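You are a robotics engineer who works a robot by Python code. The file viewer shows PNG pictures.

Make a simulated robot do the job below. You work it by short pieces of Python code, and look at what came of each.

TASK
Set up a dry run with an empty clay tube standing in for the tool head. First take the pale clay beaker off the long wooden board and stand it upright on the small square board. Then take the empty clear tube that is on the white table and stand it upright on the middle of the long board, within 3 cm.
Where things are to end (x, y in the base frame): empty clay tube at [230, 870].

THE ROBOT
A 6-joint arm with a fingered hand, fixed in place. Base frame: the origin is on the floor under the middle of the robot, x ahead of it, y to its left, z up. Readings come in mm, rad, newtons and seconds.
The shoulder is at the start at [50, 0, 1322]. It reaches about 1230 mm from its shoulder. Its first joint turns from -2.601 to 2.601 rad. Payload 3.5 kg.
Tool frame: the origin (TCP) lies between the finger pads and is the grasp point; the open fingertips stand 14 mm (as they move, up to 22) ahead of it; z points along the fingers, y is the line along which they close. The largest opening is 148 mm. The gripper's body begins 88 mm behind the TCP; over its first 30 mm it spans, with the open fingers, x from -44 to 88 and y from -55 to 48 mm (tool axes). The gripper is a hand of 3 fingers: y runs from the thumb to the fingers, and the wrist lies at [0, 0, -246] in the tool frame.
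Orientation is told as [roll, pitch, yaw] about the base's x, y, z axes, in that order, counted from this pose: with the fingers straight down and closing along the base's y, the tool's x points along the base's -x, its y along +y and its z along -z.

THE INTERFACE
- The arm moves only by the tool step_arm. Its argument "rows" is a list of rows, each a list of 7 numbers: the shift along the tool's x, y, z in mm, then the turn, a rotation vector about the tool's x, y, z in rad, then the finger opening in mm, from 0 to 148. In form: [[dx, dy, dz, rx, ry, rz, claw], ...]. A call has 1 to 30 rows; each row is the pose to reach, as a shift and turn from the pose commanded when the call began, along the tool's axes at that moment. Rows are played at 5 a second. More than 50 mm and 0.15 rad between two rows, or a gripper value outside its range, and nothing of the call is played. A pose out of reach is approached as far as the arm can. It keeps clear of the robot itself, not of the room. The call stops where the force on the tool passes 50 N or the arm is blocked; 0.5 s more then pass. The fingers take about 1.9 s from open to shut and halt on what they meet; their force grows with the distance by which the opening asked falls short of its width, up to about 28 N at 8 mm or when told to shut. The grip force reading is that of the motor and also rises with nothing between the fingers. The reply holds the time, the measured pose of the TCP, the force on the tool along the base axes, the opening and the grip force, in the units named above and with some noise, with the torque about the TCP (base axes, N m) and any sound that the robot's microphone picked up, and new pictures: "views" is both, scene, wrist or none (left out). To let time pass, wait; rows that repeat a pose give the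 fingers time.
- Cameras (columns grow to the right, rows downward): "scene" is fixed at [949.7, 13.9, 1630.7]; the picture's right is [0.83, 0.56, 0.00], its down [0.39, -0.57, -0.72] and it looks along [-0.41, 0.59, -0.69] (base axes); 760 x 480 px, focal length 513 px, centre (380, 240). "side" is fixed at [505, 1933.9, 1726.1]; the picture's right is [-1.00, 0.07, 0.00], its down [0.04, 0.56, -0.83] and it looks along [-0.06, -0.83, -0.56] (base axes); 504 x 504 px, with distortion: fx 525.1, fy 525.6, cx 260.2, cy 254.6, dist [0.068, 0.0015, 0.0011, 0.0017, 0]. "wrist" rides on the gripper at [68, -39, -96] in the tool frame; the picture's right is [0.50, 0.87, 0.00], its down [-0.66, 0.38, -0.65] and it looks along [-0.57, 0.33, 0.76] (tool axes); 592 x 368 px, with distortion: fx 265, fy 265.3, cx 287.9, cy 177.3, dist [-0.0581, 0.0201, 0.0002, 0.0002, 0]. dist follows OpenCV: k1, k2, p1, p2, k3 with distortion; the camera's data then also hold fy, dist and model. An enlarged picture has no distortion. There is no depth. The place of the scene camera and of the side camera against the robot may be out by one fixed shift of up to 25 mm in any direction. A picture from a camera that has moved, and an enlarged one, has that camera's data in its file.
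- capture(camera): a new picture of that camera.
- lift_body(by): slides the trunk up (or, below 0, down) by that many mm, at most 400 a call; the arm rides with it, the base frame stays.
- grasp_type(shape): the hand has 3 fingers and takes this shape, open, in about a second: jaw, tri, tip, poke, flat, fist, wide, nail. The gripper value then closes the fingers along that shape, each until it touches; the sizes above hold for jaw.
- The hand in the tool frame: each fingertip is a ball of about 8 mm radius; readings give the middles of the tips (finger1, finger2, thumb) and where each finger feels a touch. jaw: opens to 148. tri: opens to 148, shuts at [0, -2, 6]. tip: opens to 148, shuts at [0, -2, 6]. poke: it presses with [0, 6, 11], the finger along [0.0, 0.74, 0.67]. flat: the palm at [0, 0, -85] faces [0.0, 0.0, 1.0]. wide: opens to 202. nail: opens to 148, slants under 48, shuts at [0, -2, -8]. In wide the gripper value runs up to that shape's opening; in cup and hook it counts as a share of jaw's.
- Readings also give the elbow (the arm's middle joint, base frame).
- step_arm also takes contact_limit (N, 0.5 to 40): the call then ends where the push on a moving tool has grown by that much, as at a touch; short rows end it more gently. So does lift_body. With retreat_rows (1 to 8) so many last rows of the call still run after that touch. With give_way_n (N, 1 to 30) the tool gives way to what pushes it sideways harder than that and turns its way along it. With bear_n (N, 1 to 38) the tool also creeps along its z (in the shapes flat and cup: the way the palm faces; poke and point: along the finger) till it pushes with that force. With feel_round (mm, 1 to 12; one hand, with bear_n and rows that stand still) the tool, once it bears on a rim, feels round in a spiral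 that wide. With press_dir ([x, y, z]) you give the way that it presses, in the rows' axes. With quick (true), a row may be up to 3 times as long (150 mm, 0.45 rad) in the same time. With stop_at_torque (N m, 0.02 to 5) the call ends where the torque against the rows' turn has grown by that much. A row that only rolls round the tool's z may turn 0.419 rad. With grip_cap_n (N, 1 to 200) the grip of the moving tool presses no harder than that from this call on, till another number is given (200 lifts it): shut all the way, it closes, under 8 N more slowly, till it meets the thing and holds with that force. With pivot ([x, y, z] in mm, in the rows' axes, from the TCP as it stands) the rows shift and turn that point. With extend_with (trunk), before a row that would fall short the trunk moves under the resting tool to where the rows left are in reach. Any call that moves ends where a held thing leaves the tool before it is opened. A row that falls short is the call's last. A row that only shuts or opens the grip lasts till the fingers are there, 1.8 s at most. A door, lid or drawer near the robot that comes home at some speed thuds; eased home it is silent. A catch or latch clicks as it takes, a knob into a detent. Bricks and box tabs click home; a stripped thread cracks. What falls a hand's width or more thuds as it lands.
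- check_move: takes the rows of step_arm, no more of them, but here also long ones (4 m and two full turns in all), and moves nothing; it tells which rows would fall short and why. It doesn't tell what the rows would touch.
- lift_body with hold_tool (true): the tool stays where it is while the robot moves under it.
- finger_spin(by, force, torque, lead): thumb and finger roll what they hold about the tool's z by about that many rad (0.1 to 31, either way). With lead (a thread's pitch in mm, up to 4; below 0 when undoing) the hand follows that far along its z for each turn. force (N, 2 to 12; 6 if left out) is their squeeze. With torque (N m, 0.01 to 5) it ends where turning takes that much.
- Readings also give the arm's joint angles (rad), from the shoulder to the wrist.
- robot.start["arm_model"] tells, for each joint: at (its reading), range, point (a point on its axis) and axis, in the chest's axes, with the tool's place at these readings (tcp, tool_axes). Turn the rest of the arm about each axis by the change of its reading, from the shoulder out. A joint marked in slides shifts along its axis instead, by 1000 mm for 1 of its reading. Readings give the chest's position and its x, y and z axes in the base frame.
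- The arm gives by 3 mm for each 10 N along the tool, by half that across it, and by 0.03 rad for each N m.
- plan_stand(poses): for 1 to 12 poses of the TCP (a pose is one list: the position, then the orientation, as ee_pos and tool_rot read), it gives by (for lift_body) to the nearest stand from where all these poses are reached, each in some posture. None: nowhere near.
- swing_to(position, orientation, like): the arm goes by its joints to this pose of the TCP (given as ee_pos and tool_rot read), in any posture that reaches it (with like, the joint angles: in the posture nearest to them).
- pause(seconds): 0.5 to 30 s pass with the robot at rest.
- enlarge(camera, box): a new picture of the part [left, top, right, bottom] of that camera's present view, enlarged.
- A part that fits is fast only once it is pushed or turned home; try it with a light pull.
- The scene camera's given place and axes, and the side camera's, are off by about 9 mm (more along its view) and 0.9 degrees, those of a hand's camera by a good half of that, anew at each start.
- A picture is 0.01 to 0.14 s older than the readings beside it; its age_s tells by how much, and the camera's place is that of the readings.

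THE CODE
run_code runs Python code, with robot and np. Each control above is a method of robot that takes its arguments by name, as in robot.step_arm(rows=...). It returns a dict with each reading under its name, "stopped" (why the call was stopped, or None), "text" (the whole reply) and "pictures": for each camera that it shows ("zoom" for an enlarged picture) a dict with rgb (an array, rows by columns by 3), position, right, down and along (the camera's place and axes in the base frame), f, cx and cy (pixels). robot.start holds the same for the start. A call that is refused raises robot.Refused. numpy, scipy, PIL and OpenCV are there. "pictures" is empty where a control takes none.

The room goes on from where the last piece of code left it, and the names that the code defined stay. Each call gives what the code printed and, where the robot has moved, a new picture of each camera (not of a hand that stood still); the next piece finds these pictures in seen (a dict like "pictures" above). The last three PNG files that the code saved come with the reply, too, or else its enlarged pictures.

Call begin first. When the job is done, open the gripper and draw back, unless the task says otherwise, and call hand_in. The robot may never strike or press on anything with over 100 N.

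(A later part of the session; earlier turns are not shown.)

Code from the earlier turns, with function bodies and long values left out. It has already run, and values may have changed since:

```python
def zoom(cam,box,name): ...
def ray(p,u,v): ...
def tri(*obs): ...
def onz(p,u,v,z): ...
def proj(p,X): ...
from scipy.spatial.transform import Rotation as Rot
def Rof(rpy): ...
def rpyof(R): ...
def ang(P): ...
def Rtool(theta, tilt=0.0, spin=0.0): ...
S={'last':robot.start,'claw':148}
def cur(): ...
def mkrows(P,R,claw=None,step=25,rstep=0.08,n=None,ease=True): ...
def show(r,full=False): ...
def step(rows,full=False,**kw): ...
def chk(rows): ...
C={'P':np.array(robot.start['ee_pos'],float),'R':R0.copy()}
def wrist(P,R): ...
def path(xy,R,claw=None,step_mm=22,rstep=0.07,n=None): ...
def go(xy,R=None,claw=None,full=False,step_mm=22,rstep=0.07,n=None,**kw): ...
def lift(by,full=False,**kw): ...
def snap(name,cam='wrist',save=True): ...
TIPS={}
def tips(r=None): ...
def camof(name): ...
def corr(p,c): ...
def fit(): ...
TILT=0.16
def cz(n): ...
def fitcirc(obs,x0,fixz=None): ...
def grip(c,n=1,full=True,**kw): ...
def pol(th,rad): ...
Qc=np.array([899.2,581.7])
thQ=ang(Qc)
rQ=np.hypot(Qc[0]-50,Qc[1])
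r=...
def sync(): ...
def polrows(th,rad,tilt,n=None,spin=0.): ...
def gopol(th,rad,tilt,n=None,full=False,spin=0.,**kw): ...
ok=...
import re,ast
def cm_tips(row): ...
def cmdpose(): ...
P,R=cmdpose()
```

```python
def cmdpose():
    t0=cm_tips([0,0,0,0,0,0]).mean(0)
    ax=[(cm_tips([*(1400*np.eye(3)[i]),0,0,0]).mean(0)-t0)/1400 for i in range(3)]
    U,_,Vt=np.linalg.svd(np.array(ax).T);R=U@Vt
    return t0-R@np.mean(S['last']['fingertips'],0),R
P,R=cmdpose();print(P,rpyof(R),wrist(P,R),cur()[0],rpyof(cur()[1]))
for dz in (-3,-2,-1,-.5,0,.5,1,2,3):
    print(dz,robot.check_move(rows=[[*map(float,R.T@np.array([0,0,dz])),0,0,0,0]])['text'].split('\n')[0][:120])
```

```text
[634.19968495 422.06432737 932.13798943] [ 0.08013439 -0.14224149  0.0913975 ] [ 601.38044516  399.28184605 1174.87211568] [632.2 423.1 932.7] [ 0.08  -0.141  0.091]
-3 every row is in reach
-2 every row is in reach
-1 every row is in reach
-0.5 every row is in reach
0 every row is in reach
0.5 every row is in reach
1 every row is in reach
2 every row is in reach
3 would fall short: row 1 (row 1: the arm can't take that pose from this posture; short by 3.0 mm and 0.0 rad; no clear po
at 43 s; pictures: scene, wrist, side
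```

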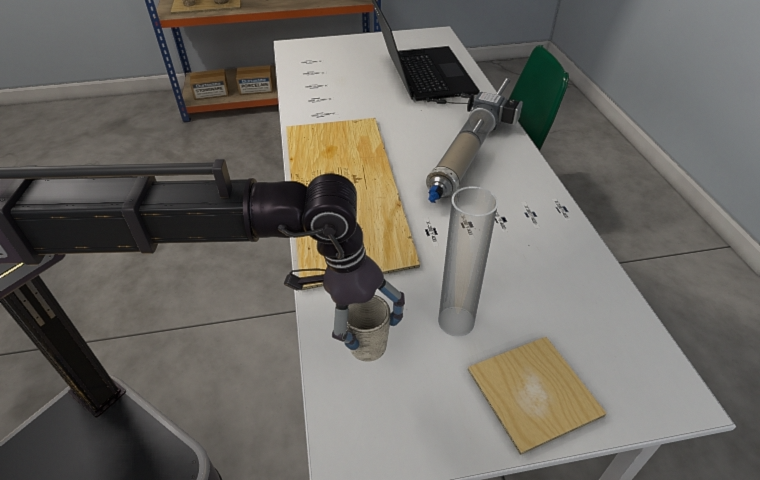

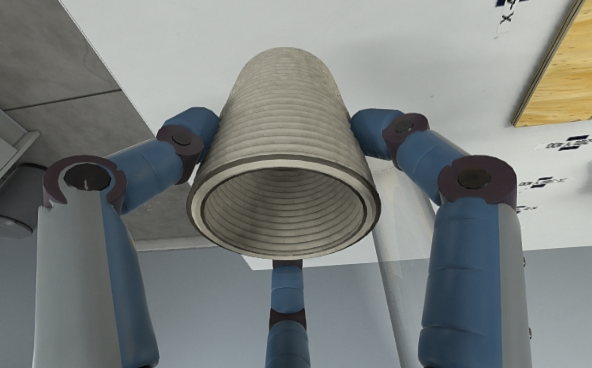

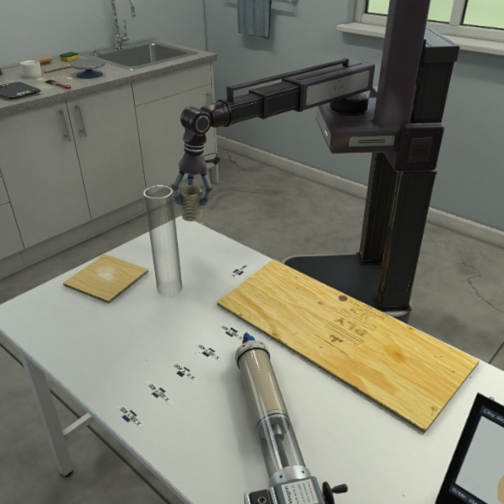

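```python
def sync():
    C['P'],C['R']=cmdpose()
ok=gopol(thQ,720,TILT)
if ok: ok=gopol(thQ,870,TILT)
if ok: ok=gopol(thQ,rQ-2,TILT,full=True)
print(ok,C['P'],rpyof(C['R']))
zoom('scene',[420,170,660,470],'s9')
zoom('side',[40,140,210,310],'d9')
```

```text
{'stopped': None, 'time_s': 44.3, 'ee_pos': [644.4, 407.0, 933.1], 'tool_rot': [0.078, -0.14, 0.072], 'ft_force': [-0.4, -0.1, -2.5], 'ft_torque': [-0.03, 0.0, 0.03], 'grip_width': 65.5, 'gripper_force': 6.5, 'joint angles': [-0.602, 0.0, 0.129, 0.112, -0.002, -1.41, -1.049], 'trunk travel left (down, up)': [-690.0, 280.0]}
{'stopped': None, 'time_s': 46.9, 'ee_pos': [765.6, 491.6, 932.7], 'tool_rot': [0.078, -0.14, 0.072], 'ft_force': [-1.2, 0.4, -1.4], 'ft_torque': [-0.05, -0.03, 0.0], 'grip_width': 65.5, 'gripper_force': 6.9, 'joint angles': [-0.602, 0.0, 0.204, 0.187, -0.002, -1.41, -1.047], 'trunk travel left (down, up)': [-690.0, 280.0]}
time_s: 49.9
ee_pos: [897.2, 578.8, 932.9]
tool_rot: [0.078, -0.14, 0.072]
ft_force: [0.0, 0.2, -1.5]
ft_torque: [-0.01, 0.02, -0.03]
grip_width: 65.5
gripper_force: 7.2
shape: jaw
fingertips: [[34.0, 18.7, 5.9], [-34.4, 19.7, 5.6], [0.7, -42.2, 5.8]]
touch: [[28.3, 17.6, 6.0], [-30.8, 17.1, 5.7], [0.3, -36.3, 5.7]]
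joint angles: [-0.6, 0.0, 0.278, 0.269, -0.002, -1.41, -1.049]
elbow: [782.7, 497.2, 1177.9]
joints allow a turn about the tool's z of: [4.014, -1.92]
trunk travel left (down, up): [-690.0, 280.0]
chest position: [0.3, -1.0, 1174.5]
chest axes: [[1.0, 0.0, -0.0001], [0.0, 1.0, -0.0002], [0.0001, 0.0002, 1.0]]
True [897.56830335 580.41326763 931.80742671] [ 0.08042507 -0.13871342  0.07141715]
s9 (480, 760, 3) {'position': array([ 949.7,   13.9, 1630.7]), 'right': array([0.826 , 0.5637, 0.    ]), 'down': array([ 0.3911, -0.5731, -0.7202]), 'along': array([-0.406 ,  0.5949, -0.6938]), 'f': 821.1, 'cx': 152.0, 'cy': 112.0, 'age_s': 0.108}
d9 (504, 504, 3) {'position': array([ 505. , 1933.9, 1726.1]), 'right': array([-0.9976,  0.0695,  0.    ]), 'down': array([ 0.0387,  0.5556, -0.8305]), 'along': array([-0.0578, -0.8285, -0.557 ]), 'f': 1562.3, 'cx': 651.0, 'cy': 339.5, 'age_s': 0.067}
at 50 s; pictures: scene, wrist, side, s9.png, d9.png
```

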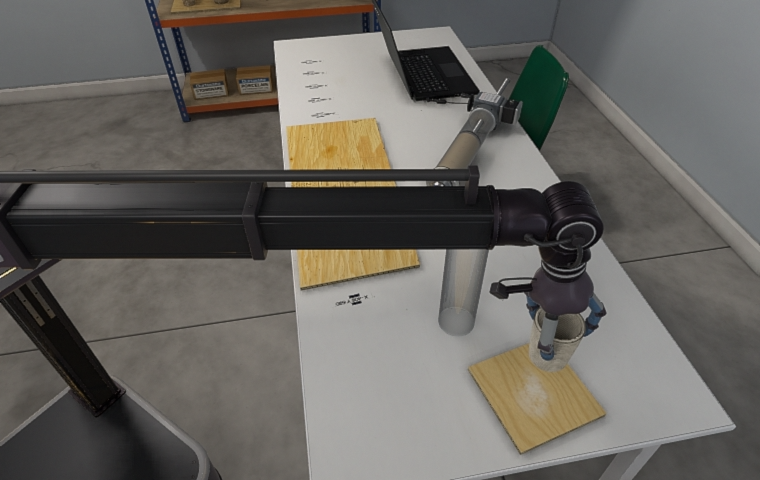

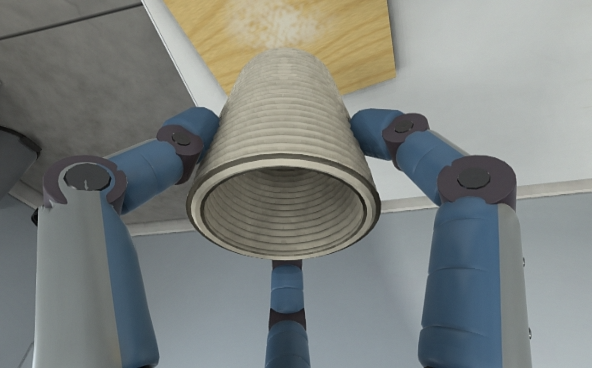

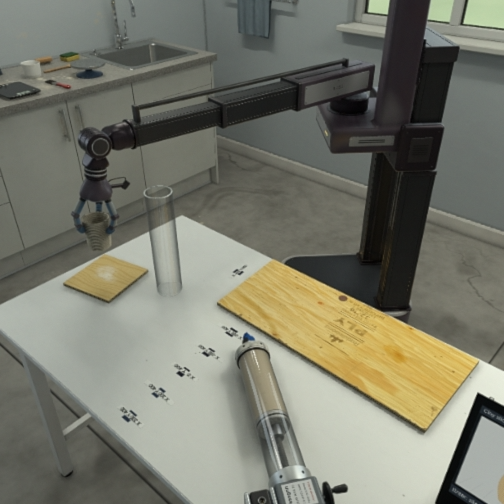

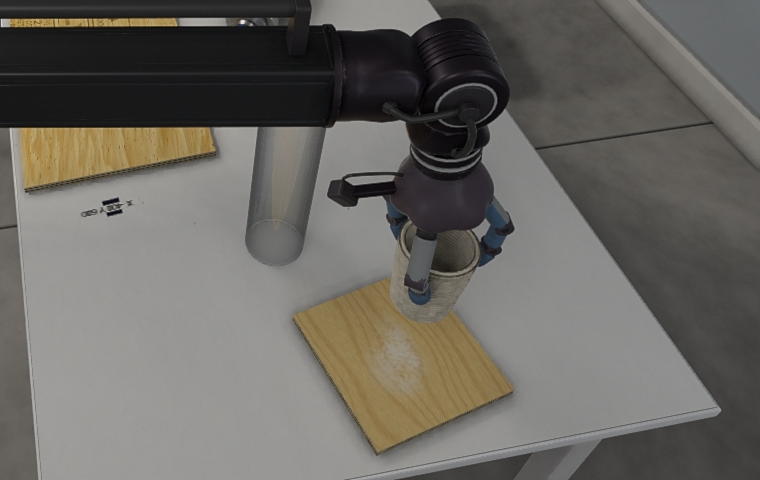

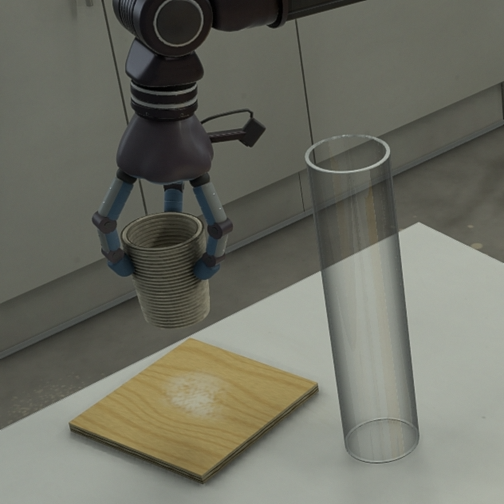

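```python
r=lift(-93,contact_limit=4,full=True)
zoom('scene',[460,300,620,460],'s10')
zoom('side',[55,205,155,305],'d10')
```

```text
time_s: 56.1
ee_pos: [899.0, 579.8, 839.5]
tool_rot: [0.078, -0.14, 0.072]
ft_force: [0.0, -0.9, -1.6]
ft_torque: [0.01, -0.01, 0.01]
grip_width: 64.8
gripper_force: 6.9
shape: jaw
fingertips: [[34.0, 18.7, 5.9], [-34.4, 19.7, 5.6], [0.7, -42.2, 5.8]]
touch: [[28.4, 18.0, 5.8], [-31.0, 15.8, 4.8], [0.6, -35.8, 6.0]]
joint angles: [-0.6, 0.0, 0.278, 0.269, -0.002, -1.41, -1.049]
elbow: [780.5, 500.4, 1085.4]
trunk travel left (down, up): [-597.0, 373.0]
chest position: [-0.8, 0.2, 1082.5]
chest axes: [[1.0, 0.0, -0.0001], [0.0, 1.0, -0.0002], [0.0001, 0.0002, 1.0]]
s10 (480, 760, 3) {'position': array([ 949.7,   13.9, 1630.7]), 'right': array([0.826 , 0.5637, 0.    ]), 'down': array([ 0.3911, -0.5731, -0.7202]), 'along': array([-0.406 ,  0.5949, -0.6938]), 'f': 1539.5, 'cx': -100.0, 'cy': -180.0, 'age_s': 0.113}
d10 (504, 504, 3) {'position': array([ 505. , 1933.9, 1726.1]), 'right': array([-0.9976,  0.0695,  0.    ]), 'down': array([ 0.0387,  0.5556, -0.8305]), 'along': array([-0.0578, -0.8285, -0.557 ]), 'f': 2655.9, 'cx': 1032.0, 'cy': 250.1, 'age_s': 0.073}
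at 56 s; pictures: scene, wrist, side, s10.png, d10.png
```

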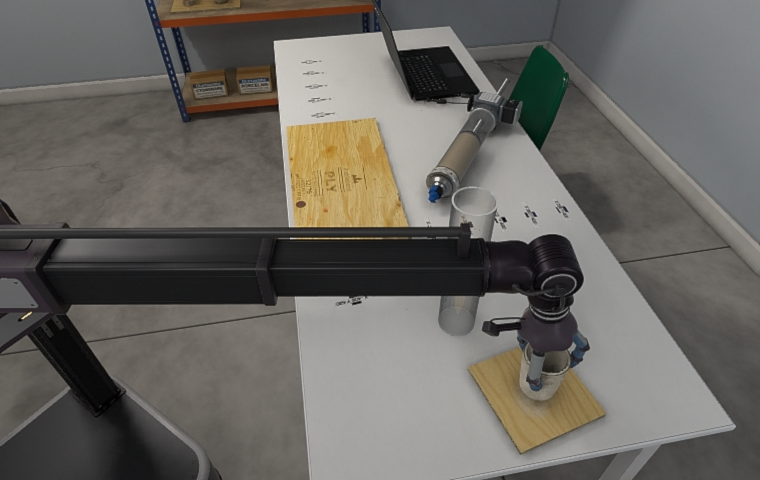

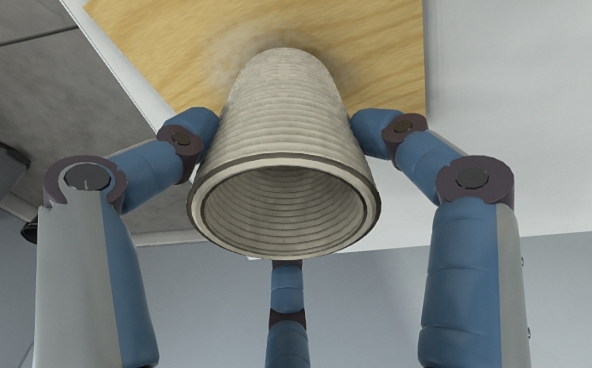

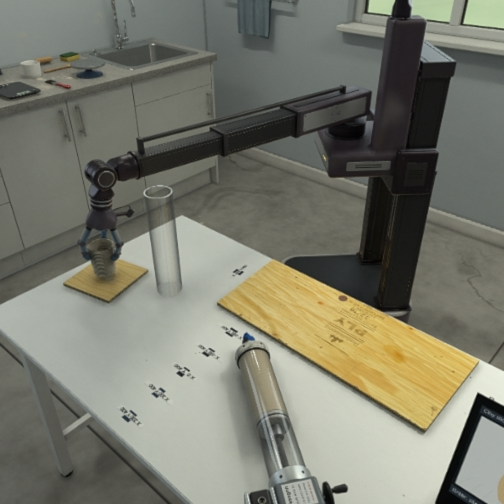

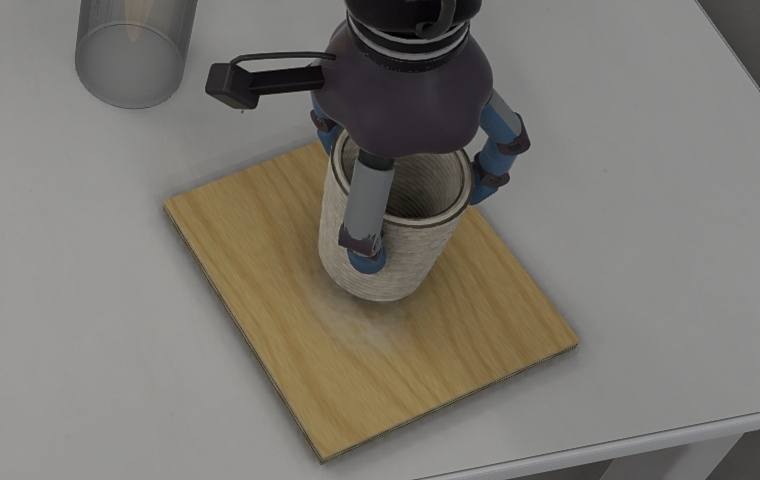

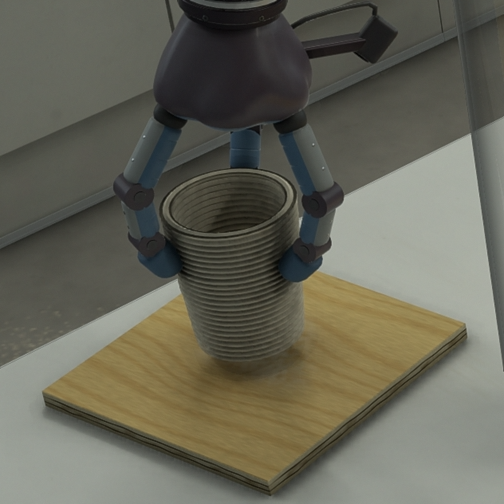

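```python
def mf(t=0.8):
    r=robot.pause(seconds=t);S['last']=r;return np.array(r['mean force'])
def setdown(first,stepmm,nmax,thr):
    r=lift(-first,contact_limit=2.5);f=mf();print('  ',S['last']['ee_pos'],f)
    for i in range(nmax):
        if f[2]>thr or r['stopped']: break
        r=lift(-stepmm,contact_limit=2.5);f=mf();print('  ',S['last']['ee_pos'],f)
    return f
f=setdown(9,2,8,-0.3)
print(S['last']['text'])
zoom('side',[55,205,155,305],'d11')
```

```text
{'stopped': None, 'time_s': 57.3, 'ee_pos': [897.5, 579.5, 831.0], 'tool_rot': [0.078, -0.142, 0.072], 'ft_force': [0.0, 0.2, -2.5], 'ft_torque': [0.03, -0.01, -0.01], 'grip_width': 64.7, 'gripper_force': 6.8, 'joint angles': [-0.6, 0.0, 0.278, 0.269, -0.002, -1.408, -1.049], 'trunk travel left (down, up)': [-588.0, 382.0]}
   [897.6, 579.6, 831.0] [-0.25  0.06 -1.27]
{'stopped': None, 'time_s': 58.8, 'ee_pos': [897.6, 580.3, 828.7], 'tool_rot': [0.078, -0.14, 0.072], 'ft_force': [0.7, -0.3, -1.6], 'ft_torque': [-0.06, -0.03, -0.01], 'grip_width': 64.8, 'gripper_force': 7.0, 'joint angles': [-0.6, 0.0, 0.278, 0.269, -0.002, -1.41, -1.049], 'trunk travel left (down, up)': [-586.0, 384.0]}
   [897.6, 580.3, 828.7] [ 0.11  0.31 -1.8 ]
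{'stopped': None, 'time_s': 60.7, 'ee_pos': [897.1, 579.1, 826.3], 'tool_rot': [0.078, -0.142, 0.072], 'ft_force': [-0.5, 0.4, -0.9], 'ft_torque': [0.02, -0.02, 0.0], 'grip_width': 64.8, 'gripper_force': 7.0, 'joint angles': [-0.6, 0.0, 0.278, 0.269, -0.002, -1.41, -1.049], 'trunk travel left (down, up)': [-584.0, 386.0]}
   [897.2, 578.9, 826.3] [ 0.07  0.23 -1.3 ]
{'stopped': None, 'time_s': 62.3, 'ee_pos': [896.4, 579.7, 824.2], 'tool_rot': [0.078, -0.14, 0.072], 'ft_force': [-0.3, 0.2, -0.4], 'ft_torque': [0.02, -0.02, -0.01], 'grip_width': 64.8, 'gripper_force': 7.1, 'joint angles': [-0.6, 0.0, 0.278, 0.269, -0.002, -1.41, -1.049], 'trunk travel left (down, up)': [-582.0, 388.0]}
   [896.5, 579.7, 824.2] [ 0.04 -0.06 -1.4 ]
{'stopped': None, 'time_s': 63.8, 'ee_pos': [897.5, 579.0, 823.2], 'tool_rot': [0.078, -0.142, 0.072], 'ft_force': [0.2, 0.7, -0.3], 'ft_torque': [-0.03, 0.01, -0.01], 'grip_width': 65.1, 'gripper_force': 6.5, 'joint angles': [-0.6, 0.0, 0.278, 0.269, -0.002, -1.41, -1.049], 'trunk travel left (down, up)': [-580.0, 390.0]}
   [897.4, 579.0, 823.1] [0.34 0.08 0.23]
time_s: 64.6
ee_pos: [897.4, 579.0, 823.1]
tool_rot: [0.078, -0.14, 0.072]
ft_force: [1.5, 0.9, 0.7]
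mean force: [0.34, 0.08, 0.23]
ft_torque: [0.01, 0.0, 0.06]
grip_width: 65.1
gripper_force: 7.3
shape: jaw
fingertips: [[34.0, 18.7, 5.9], [-34.7, 19.8, 6.0], [0.7, -42.2, 5.8]]
touch: [[27.1, 17.2, 5.9], [-30.3, 16.5, 5.2], [0.8, -35.7, 6.2]]
joint angles: [-0.6, 0.0, 0.278, 0.269, -0.002, -1.41, -1.049]
elbow: [782.3, 503.0, 1064.7]
trunk travel left (down, up): [-580.0, 390.0]
chest position: [-1.0, -0.8, 1065.5]
chest axes: [[1.0, 0.0, 0.0], [0.0, 1.0, -0.0001], [0.0, 0.0001, 1.0]]
d11 (504, 504, 3) {'position': array([ 505. , 1933.9, 1726.1]), 'right': array([-0.9976,  0.0695,  0.    ]), 'down': array([ 0.0387,  0.5556, -0.8305]), 'along': array([-0.0578, -0.8285, -0.557 ]), 'f': 2655.9, 'cx': 1032.0, 'cy': 250.1, 'age_s': 0.102}
at 65 s; pictures: scene, wrist, side, d11.png
```

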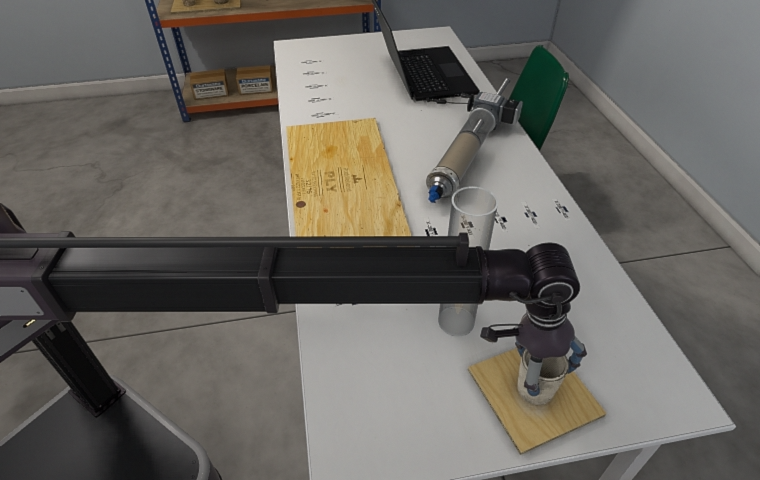

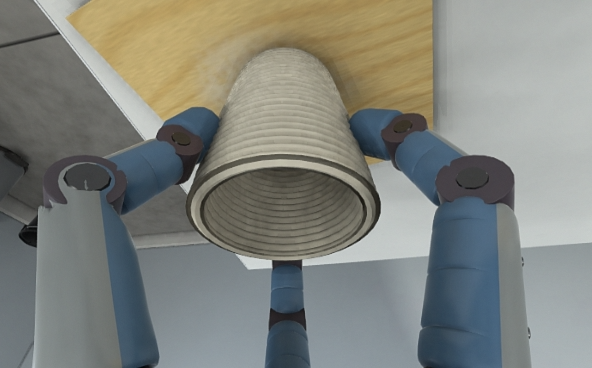

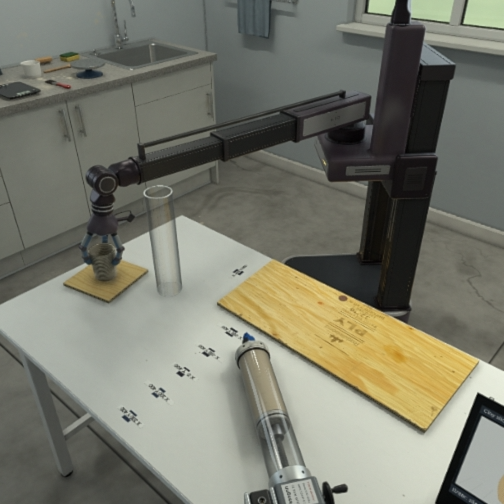

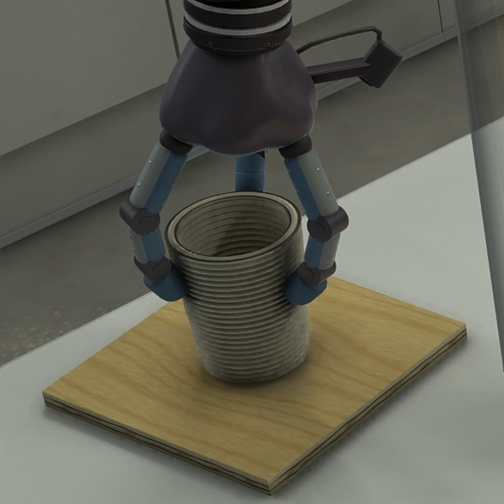

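```python
r=step([[0,0,0,0,0,0,c] for c in (70,76,85,100,120,148,148,148)],True)
r=lift(70,contact_limit=3)
zoom('side',[55,205,155,305],'d12')
if r['stopped'] is None: r=lift(270)
```

```text
time_s: 68.8
ee_pos: [897.3, 578.9, 823.1]
tool_rot: [0.078, -0.142, 0.072]
ft_force: [-0.2, -0.4, 0.2]
mean force: [0.17, 0.06, 0.04]
ft_torque: [-0.01, -0.02, 0.02]
grip_width: 147.7
gripper_force: 0.0
shape: jaw
fingertips: [[70.7, 41.2, 5.9], [-70.5, 41.1, 5.7], [0.5, -81.8, 6.4]]
joint angles: [-0.6, 0.0, 0.278, 0.269, -0.002, -1.41, -1.049]
elbow: [782.3, 503.0, 1064.7]
joints allow a turn about the tool's z of: [4.014, -1.92]
trunk travel left (down, up): [-580.0, 390.0]
chest position: [-1.0, -0.7, 1065.5]
chest axes: [[1.0, 0.0, 0.0], [0.0, 1.0, -0.0001], [0.0, 0.0001, 1.0]]
{'stopped': None, 'time_s': 73.6, 'ee_pos': [898.0, 579.4, 889.7], 'tool_rot': [0.078, -0.142, 0.072], 'ft_force': [0.5, -0.4, 0.3], 'ft_torque': [-0.01, -0.01, 0.01], 'grip_width': 147.7, 'gripper_force': 0.1, 'joint angles': [-0.6, 0.0, 0.278, 0.269, -0.002, -1.408, -1.049], 'trunk travel left (down, up)': [-650.0, 320.0]}
d12 (504, 504, 3) {'position': array([ 505. , 1933.9, 1726.1]), 'right': array([-0.9976,  0.0695,  0.    ]), 'down': array([ 0.0387,  0.5556, -0.8305]), 'along': array([-0.0578, -0.8285, -0.557 ]), 'f': 2655.9, 'cx': 1032.0, 'cy': 250.1, 'age_s': 0.083}
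{'stopped': None, 'time_s': 77.2, 'ee_pos': [898.2, 580.1, 1162.4], 'tool_rot': [0.078, -0.14, 0.072], 'ft_force': [-0.1, 0.1, -0.6], 'ft_torque': [0.04, 0.02, 0.0], 'grip_width': 147.7, 'gripper_force': 0.1, 'joint angles': [-0.6, 0.0, 0.278, 0.269, -0.002, -1.41, -1.049], 'trunk travel left (down, up)': [-920.0, 50.0]}
at 77 s; pictures: scene, wrist, side, d12.png
```

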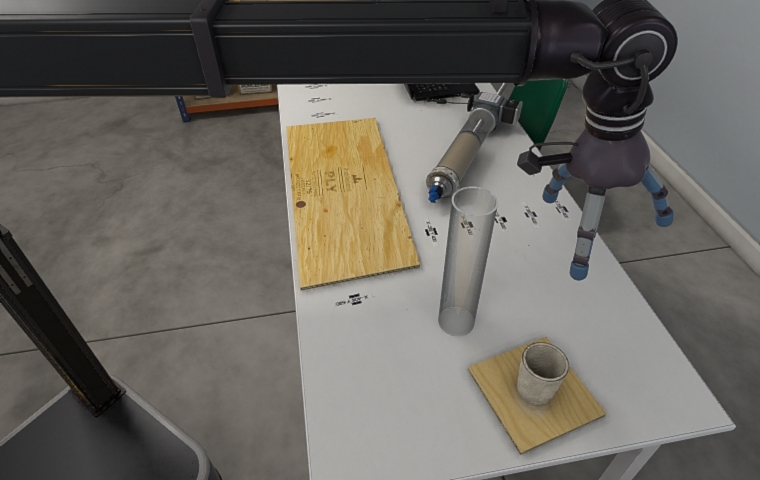

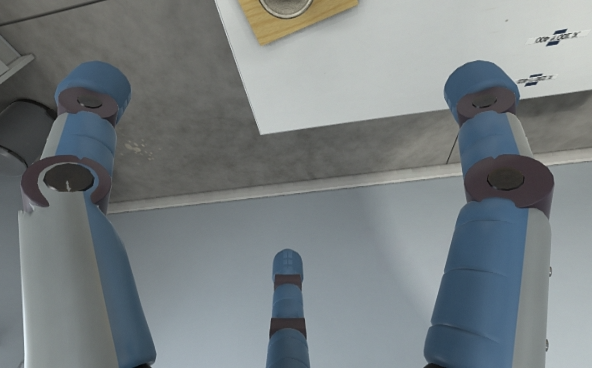

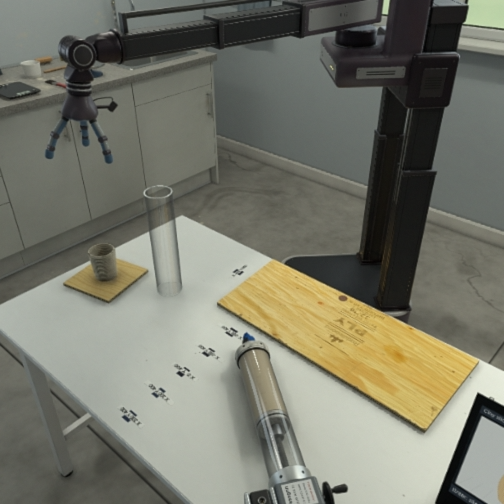

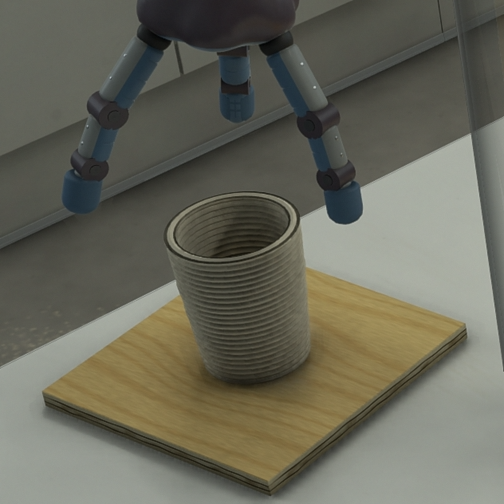

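```python
Tc=np.array([701.5,644.5]);thT=ang(Tc);rT=np.hypot(Tc[0]-50,Tc[1])
ok=gopol(thT,rT,0.,full=True)
print(ok,C['P'],rpyof(C['R']))
TIPS[4]=tips()
zoom('wrist',[130,0,450,200],'w7')
zoom('scene',[400,90,580,250],'s13')
zoom('side',[100,110,220,230],'d13')
```

```text
time_s: 80.8
ee_pos: [701.3, 644.4, 1158.2]
tool_rot: [0.005, 0.001, 0.255]
ft_force: [0.4, 0.2, 0.4]
ft_torque: [-0.01, -0.02, -0.01]
grip_width: 147.7
gripper_force: 0.1
shape: jaw
fingertips: [[70.7, 41.2, 5.9], [-70.5, 41.1, 5.7], [0.5, -81.8, 6.4]]
joint angles: [-0.778, 0.0, 0.241, 0.234, 0.005, -1.569, -1.047]
elbow: [628.8, 573.4, 1403.0]
joints allow a turn about the tool's z of: [4.014, -1.92]
trunk travel left (down, up): [-920.0, 50.0]
chest position: [-0.4, 1.1, 1404.6]
chest axes: [[1.0, 0.0, 0.0001], [0.0, 1.0, -0.0001], [-0.0001, 0.0001, 1.0]]
True [ 701.60129457  644.22911772 1158.99996318] [ 0.00034538 -0.00009052  0.25629391]
w7 (373, 592, 3) {'position': array([ 645. ,  587.6, 1255.2]), 'right': array([-0.7027,  0.7115,  0.0057]), 'down': array([0.5403, 0.5284, 0.6549]), 'along': array([ 0.4629,  0.4632, -0.7557]), 'f': 472.9, 'cx': 292.1, 'cy': 329.8, 'age_s': 0.033}
s13 (480, 760, 3) {'position': array([ 949.7,   13.9, 1630.7]), 'right': array([0.826 , 0.5637, 0.    ]), 'down': array([ 0.3911, -0.5731, -0.7202]), 'along': array([-0.406 ,  0.5949, -0.6938]), 'f': 1539.5, 'cx': 50.0, 'cy': 450.0, 'age_s': 0.067}
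d13 (504, 504, 3) {'position': array([ 505. , 1933.9, 1726.1]), 'right': array([-0.9976,  0.0695,  0.    ]), 'down': array([ 0.0387,  0.5556, -0.8305]), 'along': array([-0.0578, -0.8285, -0.557 ]), 'f': 2217.1, 'cx': 673.1, 'cy': 607.3, 'age_s': 0.093}
at 81 s; pictures: scene, wrist, side, w7.png, s13.png, d13.png
```

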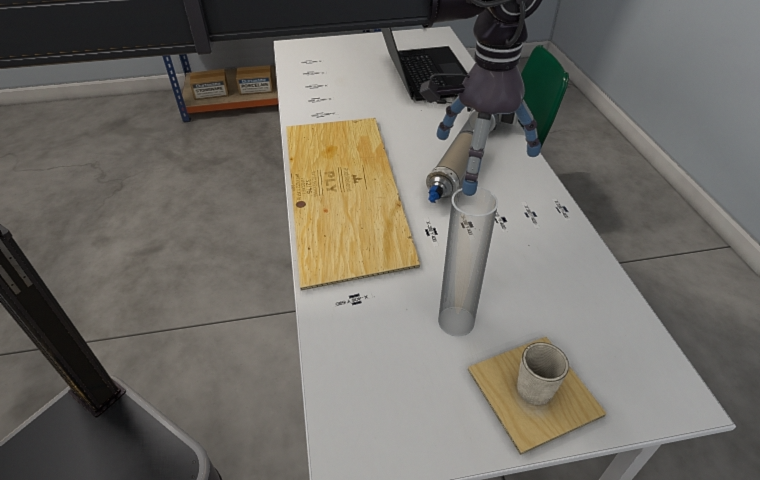

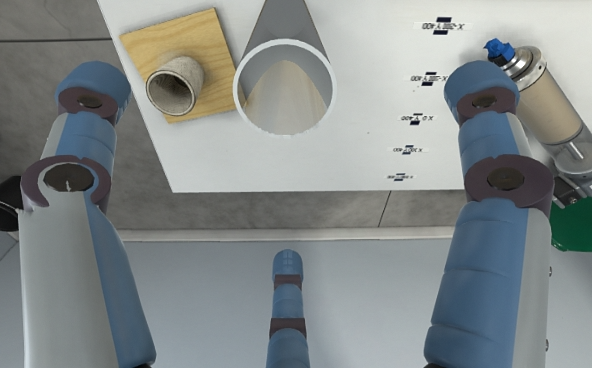

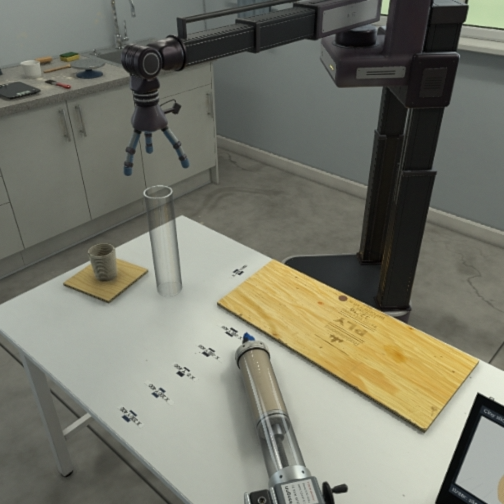

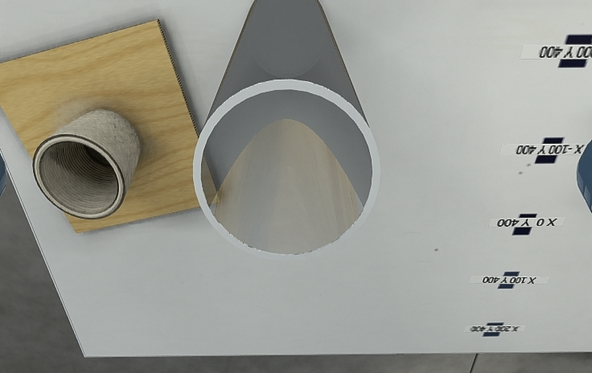

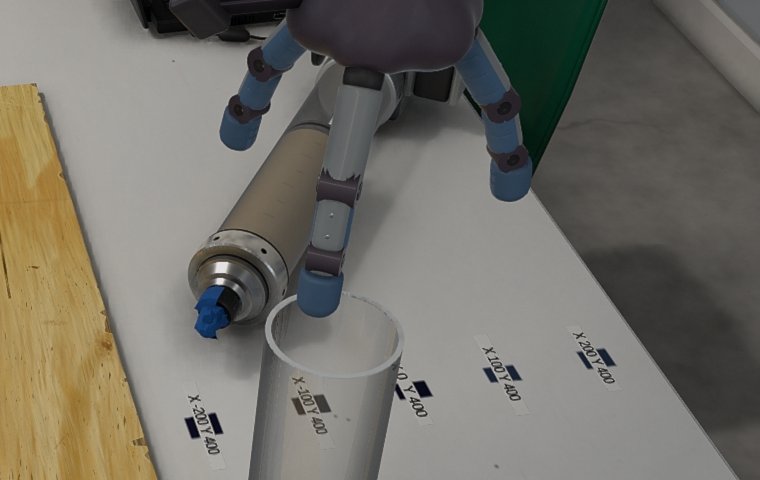

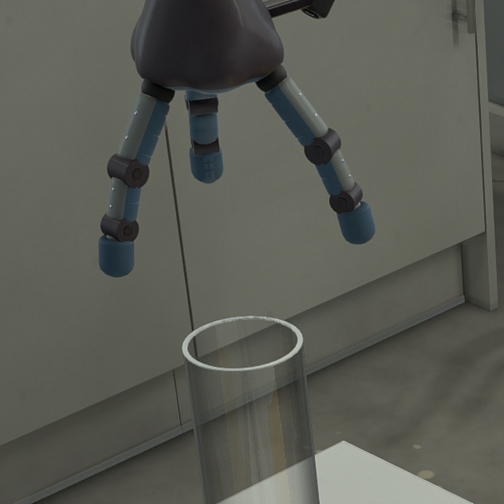

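```python
print(fitcirc([('w7',193,170),('w7',380,170),('w7',287,79),('w7',287,262),('s13',265,330),('s13',405,338),('s13',335,377),('d13',182,346),('d13',303,340),('d13',243,371),('d13',243,316)],[700,645,1068,38]))
print(fitcirc([('w7',193,170),('w7',380,170),('w7',287,79),('w7',287,262)],[700,645,1068,38],fixz=1068))
for X in TIPS[4]: print(proj(cz('s13'),X).round(1),proj(cz('d13'),X).round(1))
r=lift(-62,contact_limit=3)
r=robot.pause(seconds=1.5);S['last']=r
zoom('wrist',[130,20,450,220],'w8')
```

```text
(array([ 701.4,  644.2, 1067.2,   38. ]), array([ 1.2, -1.7,  1. , -0.6, -0.1,  0.5, -2.1,  0.1,  0.4,  1.1,  0.2,
       -0. ]))
(array([ 701.6,  642.3, 1068. ,   37.7]), array([-0.3, -0.3,  0.3,  0.2,  0. ]))
[241.3 138.3] [354.  230.3]
[505.2 188. ] [120.  261.9]
[316.5 301.4] [208.6 171.1]
{'stopped': None, 'time_s': 85.1, 'ee_pos': [701.2, 645.8, 1098.2], 'tool_rot': [0.005, 0.001, 0.255], 'ft_force': [0.0, 0.1, -0.7], 'ft_torque': [0.01, 0.05, -0.02], 'grip_width': 147.7, 'gripper_force': 0.0, 'joint angles': [-0.778, 0.0, 0.243, 0.234, 0.005, -1.569, -1.045], 'trunk travel left (down, up)': [-858.0, 112.0]}
w8 (373, 592, 3) {'position': array([ 645.9,  589.5, 1193.4]), 'right': array([-0.7028,  0.7113,  0.0063]), 'down': array([0.5406, 0.5282, 0.6548]), 'along': array([ 0.4624,  0.4636, -0.7558]), 'f': 474.1, 'cx': 292.1, 'cy': 293.0, 'age_s': 0.024}
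at 87 s; pictures: scene, wrist, side, w8.png
```

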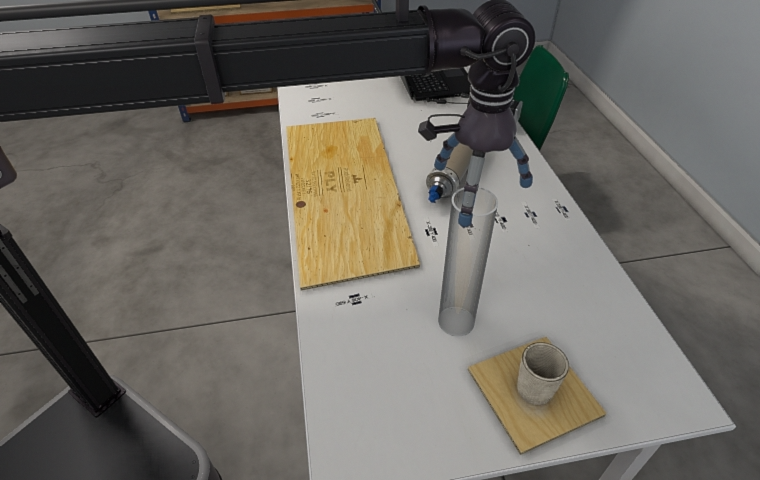

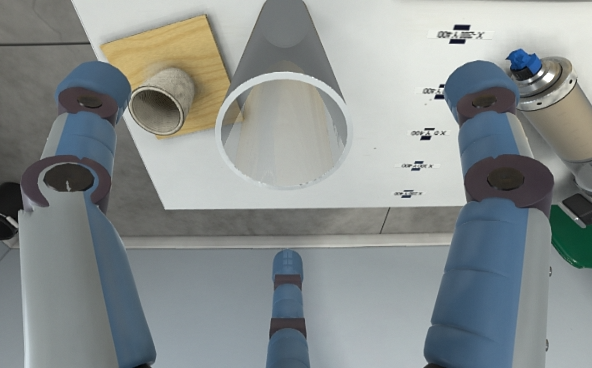

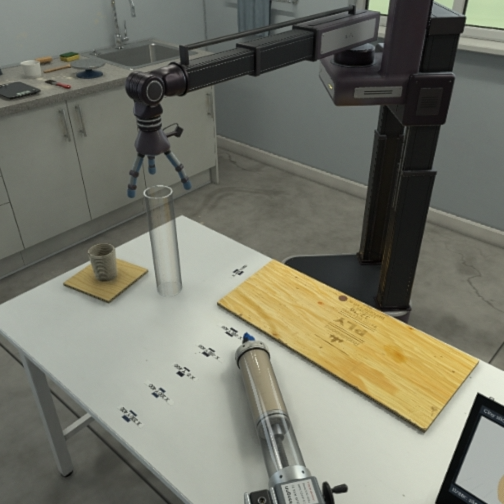

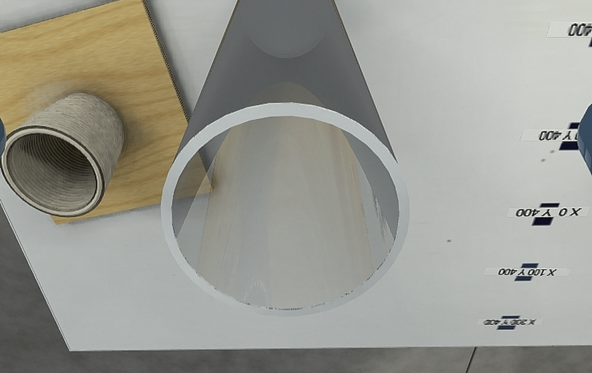

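```python
print(fitcirc([('w8',161,210),('w8',409,210),('w8',286,102),('w8',286,316)],[700,645,1068,38],fixz=1067.5))
r=lift(-57,contact_limit=2.5)
print(tips().round(1),tips().mean(0))
zoom('wrist',[130,90,450,290],'w9')
```

```text
(array([ 701.9,  643.1, 1068. ,   37.3]), array([-0.2, -0.2,  0.2,  0.1,  0. ]))
{'stopped': None, 'time_s': 90.8, 'ee_pos': [701.3, 644.7, 1041.3], 'tool_rot': [0.005, 0.001, 0.255], 'ft_force': [-0.4, 0.0, 0.0], 'ft_torque': [0.04, 0.02, -0.04], 'grip_width': 147.7, 'gripper_force': 0.1, 'joint angles': [-0.778, 0.0, 0.241, 0.234, 0.005, -1.569, -1.047], 'trunk travel left (down, up)': [-801.0, 169.0]}
[[ 622.5  666.8 1035.7]
 [ 759.1  702.3 1035.7]
 [ 721.4  565.4 1034.5]] [ 701.0187992   644.8299345  1035.30114466]
w9 (373, 592, 3) {'position': array([ 645.7,  588.4, 1136.4]), 'right': array([-0.7018,  0.7123,  0.0034]), 'down': array([0.5396, 0.5285, 0.6553]), 'along': array([ 0.465 ,  0.4618, -0.7553]), 'f': 477.2, 'cx': 292.0, 'cy': 162.9, 'age_s': 0.042}
at 91 s; pictures: scene, wrist, side, w9.png
```

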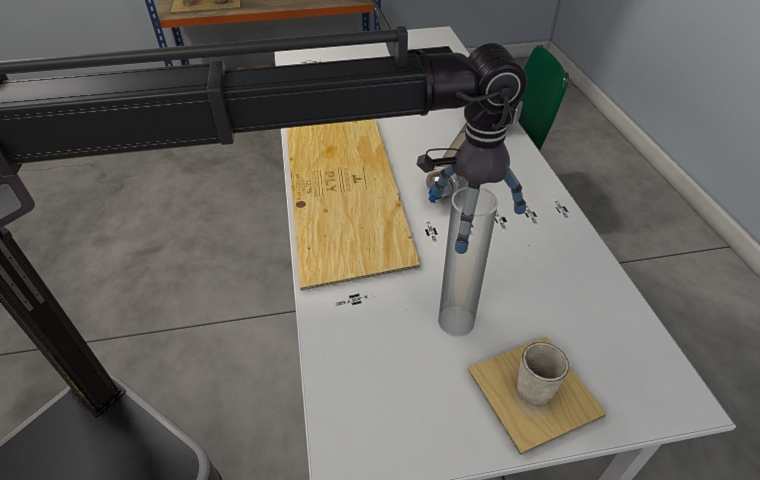

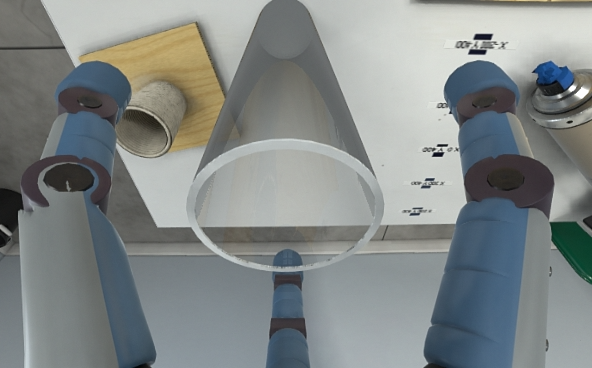

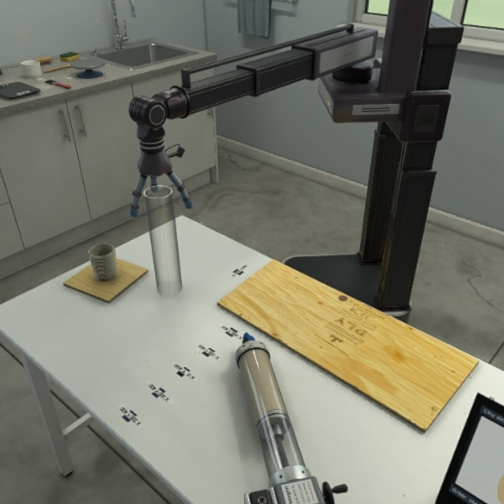

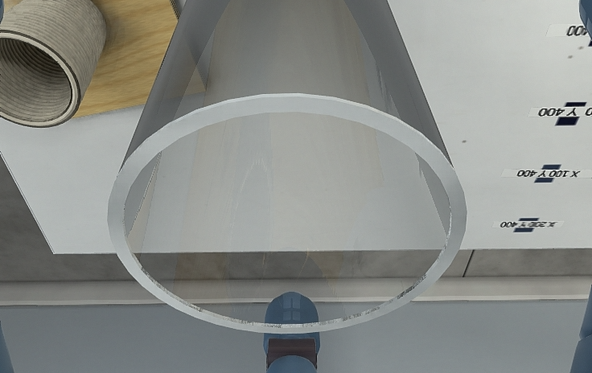

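```python
print(fitcirc([('w9',107,215),('w9',467,215),('w9',288,93),('w9',288,334)],[700,645,1068,38],fixz=1067.5))
r=grip(100,n=4,full=False,grip_cap_n=7)
r=grip(0,n=8,grip_cap_n=7)
ZT=r['ee_pos'][2]
zoom('scene',[400,150,560,350],'s14')
zoom('side',[90,150,240,310],'d14')
```

```text
(array([ 701. ,  641.6, 1068. ,   37.2]), array([-0.2, -0.2,  0.3,  0.2,  0. ]))
{'stopped': None, 'time_s': 93.0, 'ee_pos': [701.3, 644.9, 1041.2], 'tool_rot': [0.005, 0.001, 0.255], 'ft_force': [0.3, -0.6, -1.0], 'ft_torque': [0.01, 0.0, 0.01], 'grip_width': 99.8, 'gripper_force': 0.1, 'joint angles': [-0.778, 0.0, 0.243, 0.234, 0.005, -1.569, -1.047], 'trunk travel left (down, up)': [-801.0, 169.0]}
time_s: 96.0
ee_pos: [701.4, 645.0, 1041.0]
tool_rot: [0.004, 0.001, 0.255]
ft_force: [0.5, 0.0, -0.5]
mean force: [0.12, -0.08, 0.02]
ft_torque: [-0.04, 0.0, 0.03]
grip_width: 71.6
gripper_force: 6.9
shape: jaw
fingertips: [[37.4, 22.1, 6.4], [-37.3, 21.9, 5.8], [-0.8, -45.1, 6.1]]
touch: [[32.6, 17.7, 6.6], [-33.1, 17.8, 6.4], [-0.9, -39.3, 5.5]]
joint angles: [-0.778, 0.0, 0.243, 0.234, 0.005, -1.569, -1.047]
elbow: [628.8, 574.8, 1288.9]
joints allow a turn about the tool's z of: [4.014, -1.92]
trunk travel left (down, up): [-801.0, 169.0]
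chest position: [0.0, 0.1, 1286.2]
chest axes: [[1.0, 0.0, -0.0001], [0.0, 1.0, -0.0003], [0.0001, 0.0003, 1.0]]
s14 (480, 760, 3) {'position': array([ 949.7,   13.9, 1630.7]), 'right': array([0.826 , 0.5637, 0.    ]), 'down': array([ 0.3911, -0.5731, -0.7202]), 'along': array([-0.406 ,  0.5949, -0.6938]), 'f': 1231.6, 'cx': 140.0, 'cy': 216.0, 'age_s': 0.119}
d14 (504, 504, 3) {'position': array([ 505. , 1933.9, 1726.1]), 'right': array([-0.9976,  0.0695,  0.    ]), 'down': array([ 0.0387,  0.5556, -0.8305]), 'along': array([-0.0578, -0.8285, -0.557 ]), 'f': 1658.0, 'cx': 551.1, 'cy': 329.2, 'age_s': 0.079}
at 96 s; pictures: scene, wrist, side, s14.png, d14.png
```

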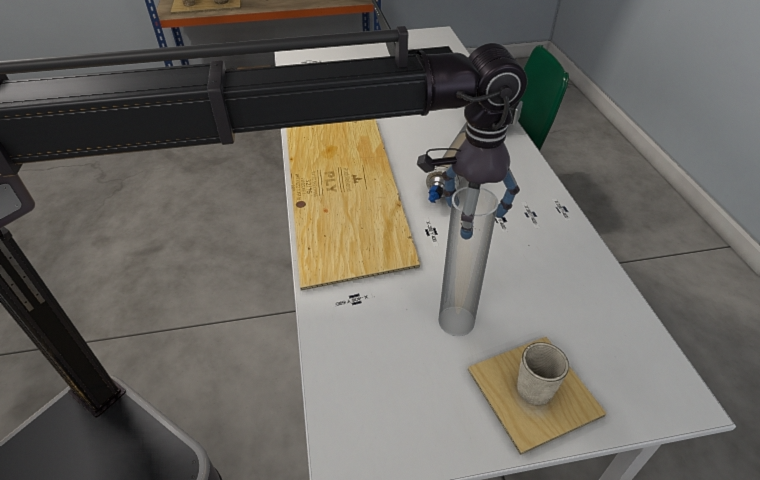

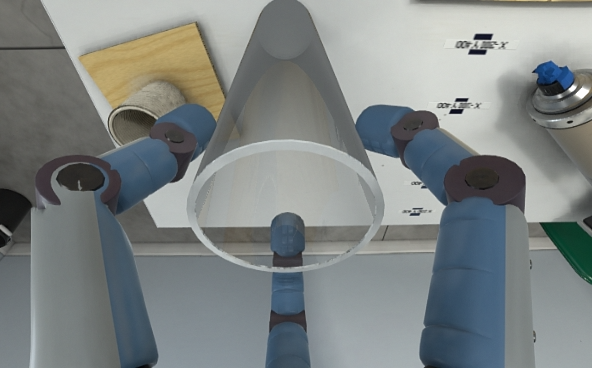

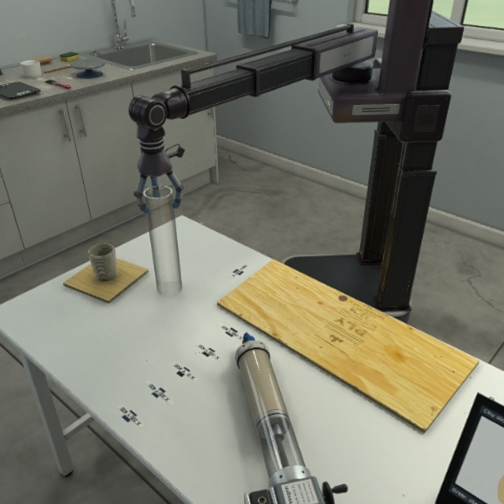

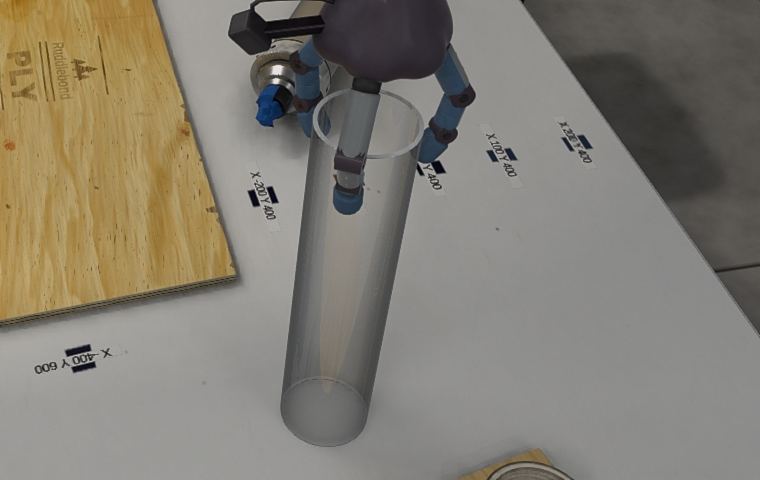

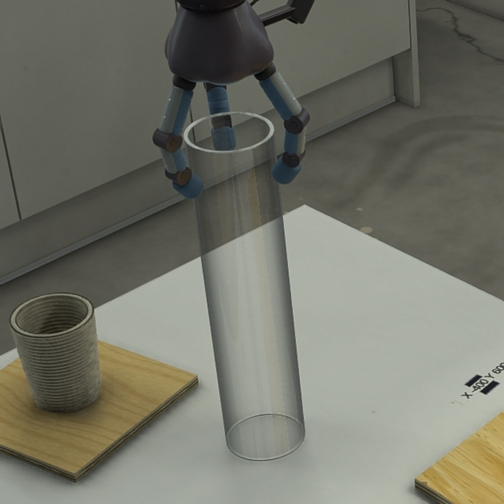

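```python
r=grip(0,n=4,full=False,grip_cap_n=14)
r=lift(15,contact_limit=12)
r=robot.pause(seconds=2);S['last']=r;print(r['text'])
zoom('side',[90,150,240,310],'d15')
zoom('wrist',[130,90,450,290],'w10')
```

```text
{'stopped': None, 'time_s': 96.9, 'ee_pos': [701.4, 645.0, 1041.0], 'tool_rot': [0.005, 0.001, 0.255], 'ft_force': [0.4, -0.7, -0.3], 'ft_torque': [-0.04, 0.02, 0.0], 'grip_width': 70.7, 'gripper_force': 14.3, 'joint angles': [-0.778, 0.0, 0.243, 0.234, 0.005, -1.569, -1.047], 'trunk travel left (down, up)': [-801.0, 169.0]}
{'stopped': None, 'time_s': 98.4, 'ee_pos': [700.6, 644.3, 1054.1], 'tool_rot': [0.005, 0.001, 0.255], 'ft_force': [0.5, 0.5, -3.7], 'ft_torque': [0.0, 0.01, -0.03], 'grip_width': 70.6, 'gripper_force': 14.0, 'joint angles': [-0.78, 0.0, 0.241, 0.234, 0.005, -1.569, -1.045], 'trunk travel left (down, up)': [-816.0, 154.0]}
time_s: 100.4
ee_pos: [700.7, 644.4, 1054.1]
tool_rot: [0.005, 0.001, 0.255]
ft_force: [1.0, -0.3, -1.2]
mean force: [0.11, -0.26, -2.63]
ft_torque: [0.04, 0.01, 0.0]
grip_width: 70.7
gripper_force: 14.0
shape: jaw
fingertips: [[36.5, 20.7, 5.8], [-37.2, 21.2, 6.1], [0.0, -45.1, 5.6]]
touch: [[33.4, 16.7, 5.5], [-32.6, 18.1, 6.8], [-0.3, -39.6, 6.0]]
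joint angles: [-0.78, 0.0, 0.241, 0.234, 0.005, -1.569, -1.045]
elbow: [631.1, 575.9, 1300.4]
trunk travel left (down, up): [-816.0, 154.0]
chest position: [0.7, -0.3, 1302.3]
chest axes: [[1.0, 0.0, -0.0001], [0.0, 1.0, -0.0003], [0.0001, 0.0003, 1.0]]
d15 (504, 504, 3) {'position': array([ 505. , 1933.9, 1726.1]), 'right': array([-0.9976,  0.0695,  0.    ]), 'down': array([ 0.0387,  0.5556, -0.8305]), 'along': array([-0.0578, -0.8285, -0.557 ]), 'f': 1658.0, 'cx': 551.1, 'cy': 329.2, 'age_s': 0.104}
w10 (373, 592, 3) {'position': array([ 644.4,  590.4, 1150.7]), 'right': array([-0.702 ,  0.712 ,  0.0063]), 'down': array([0.5416, 0.5282, 0.6539]), 'along': array([ 0.4623,  0.4625, -0.7565]), 'f': 477.2, 'cx': 292.0, 'cy': 162.9, 'age_s': 0.044}
at 100 s; pictures: scene, wrist, side, d15.png, w10.png
```

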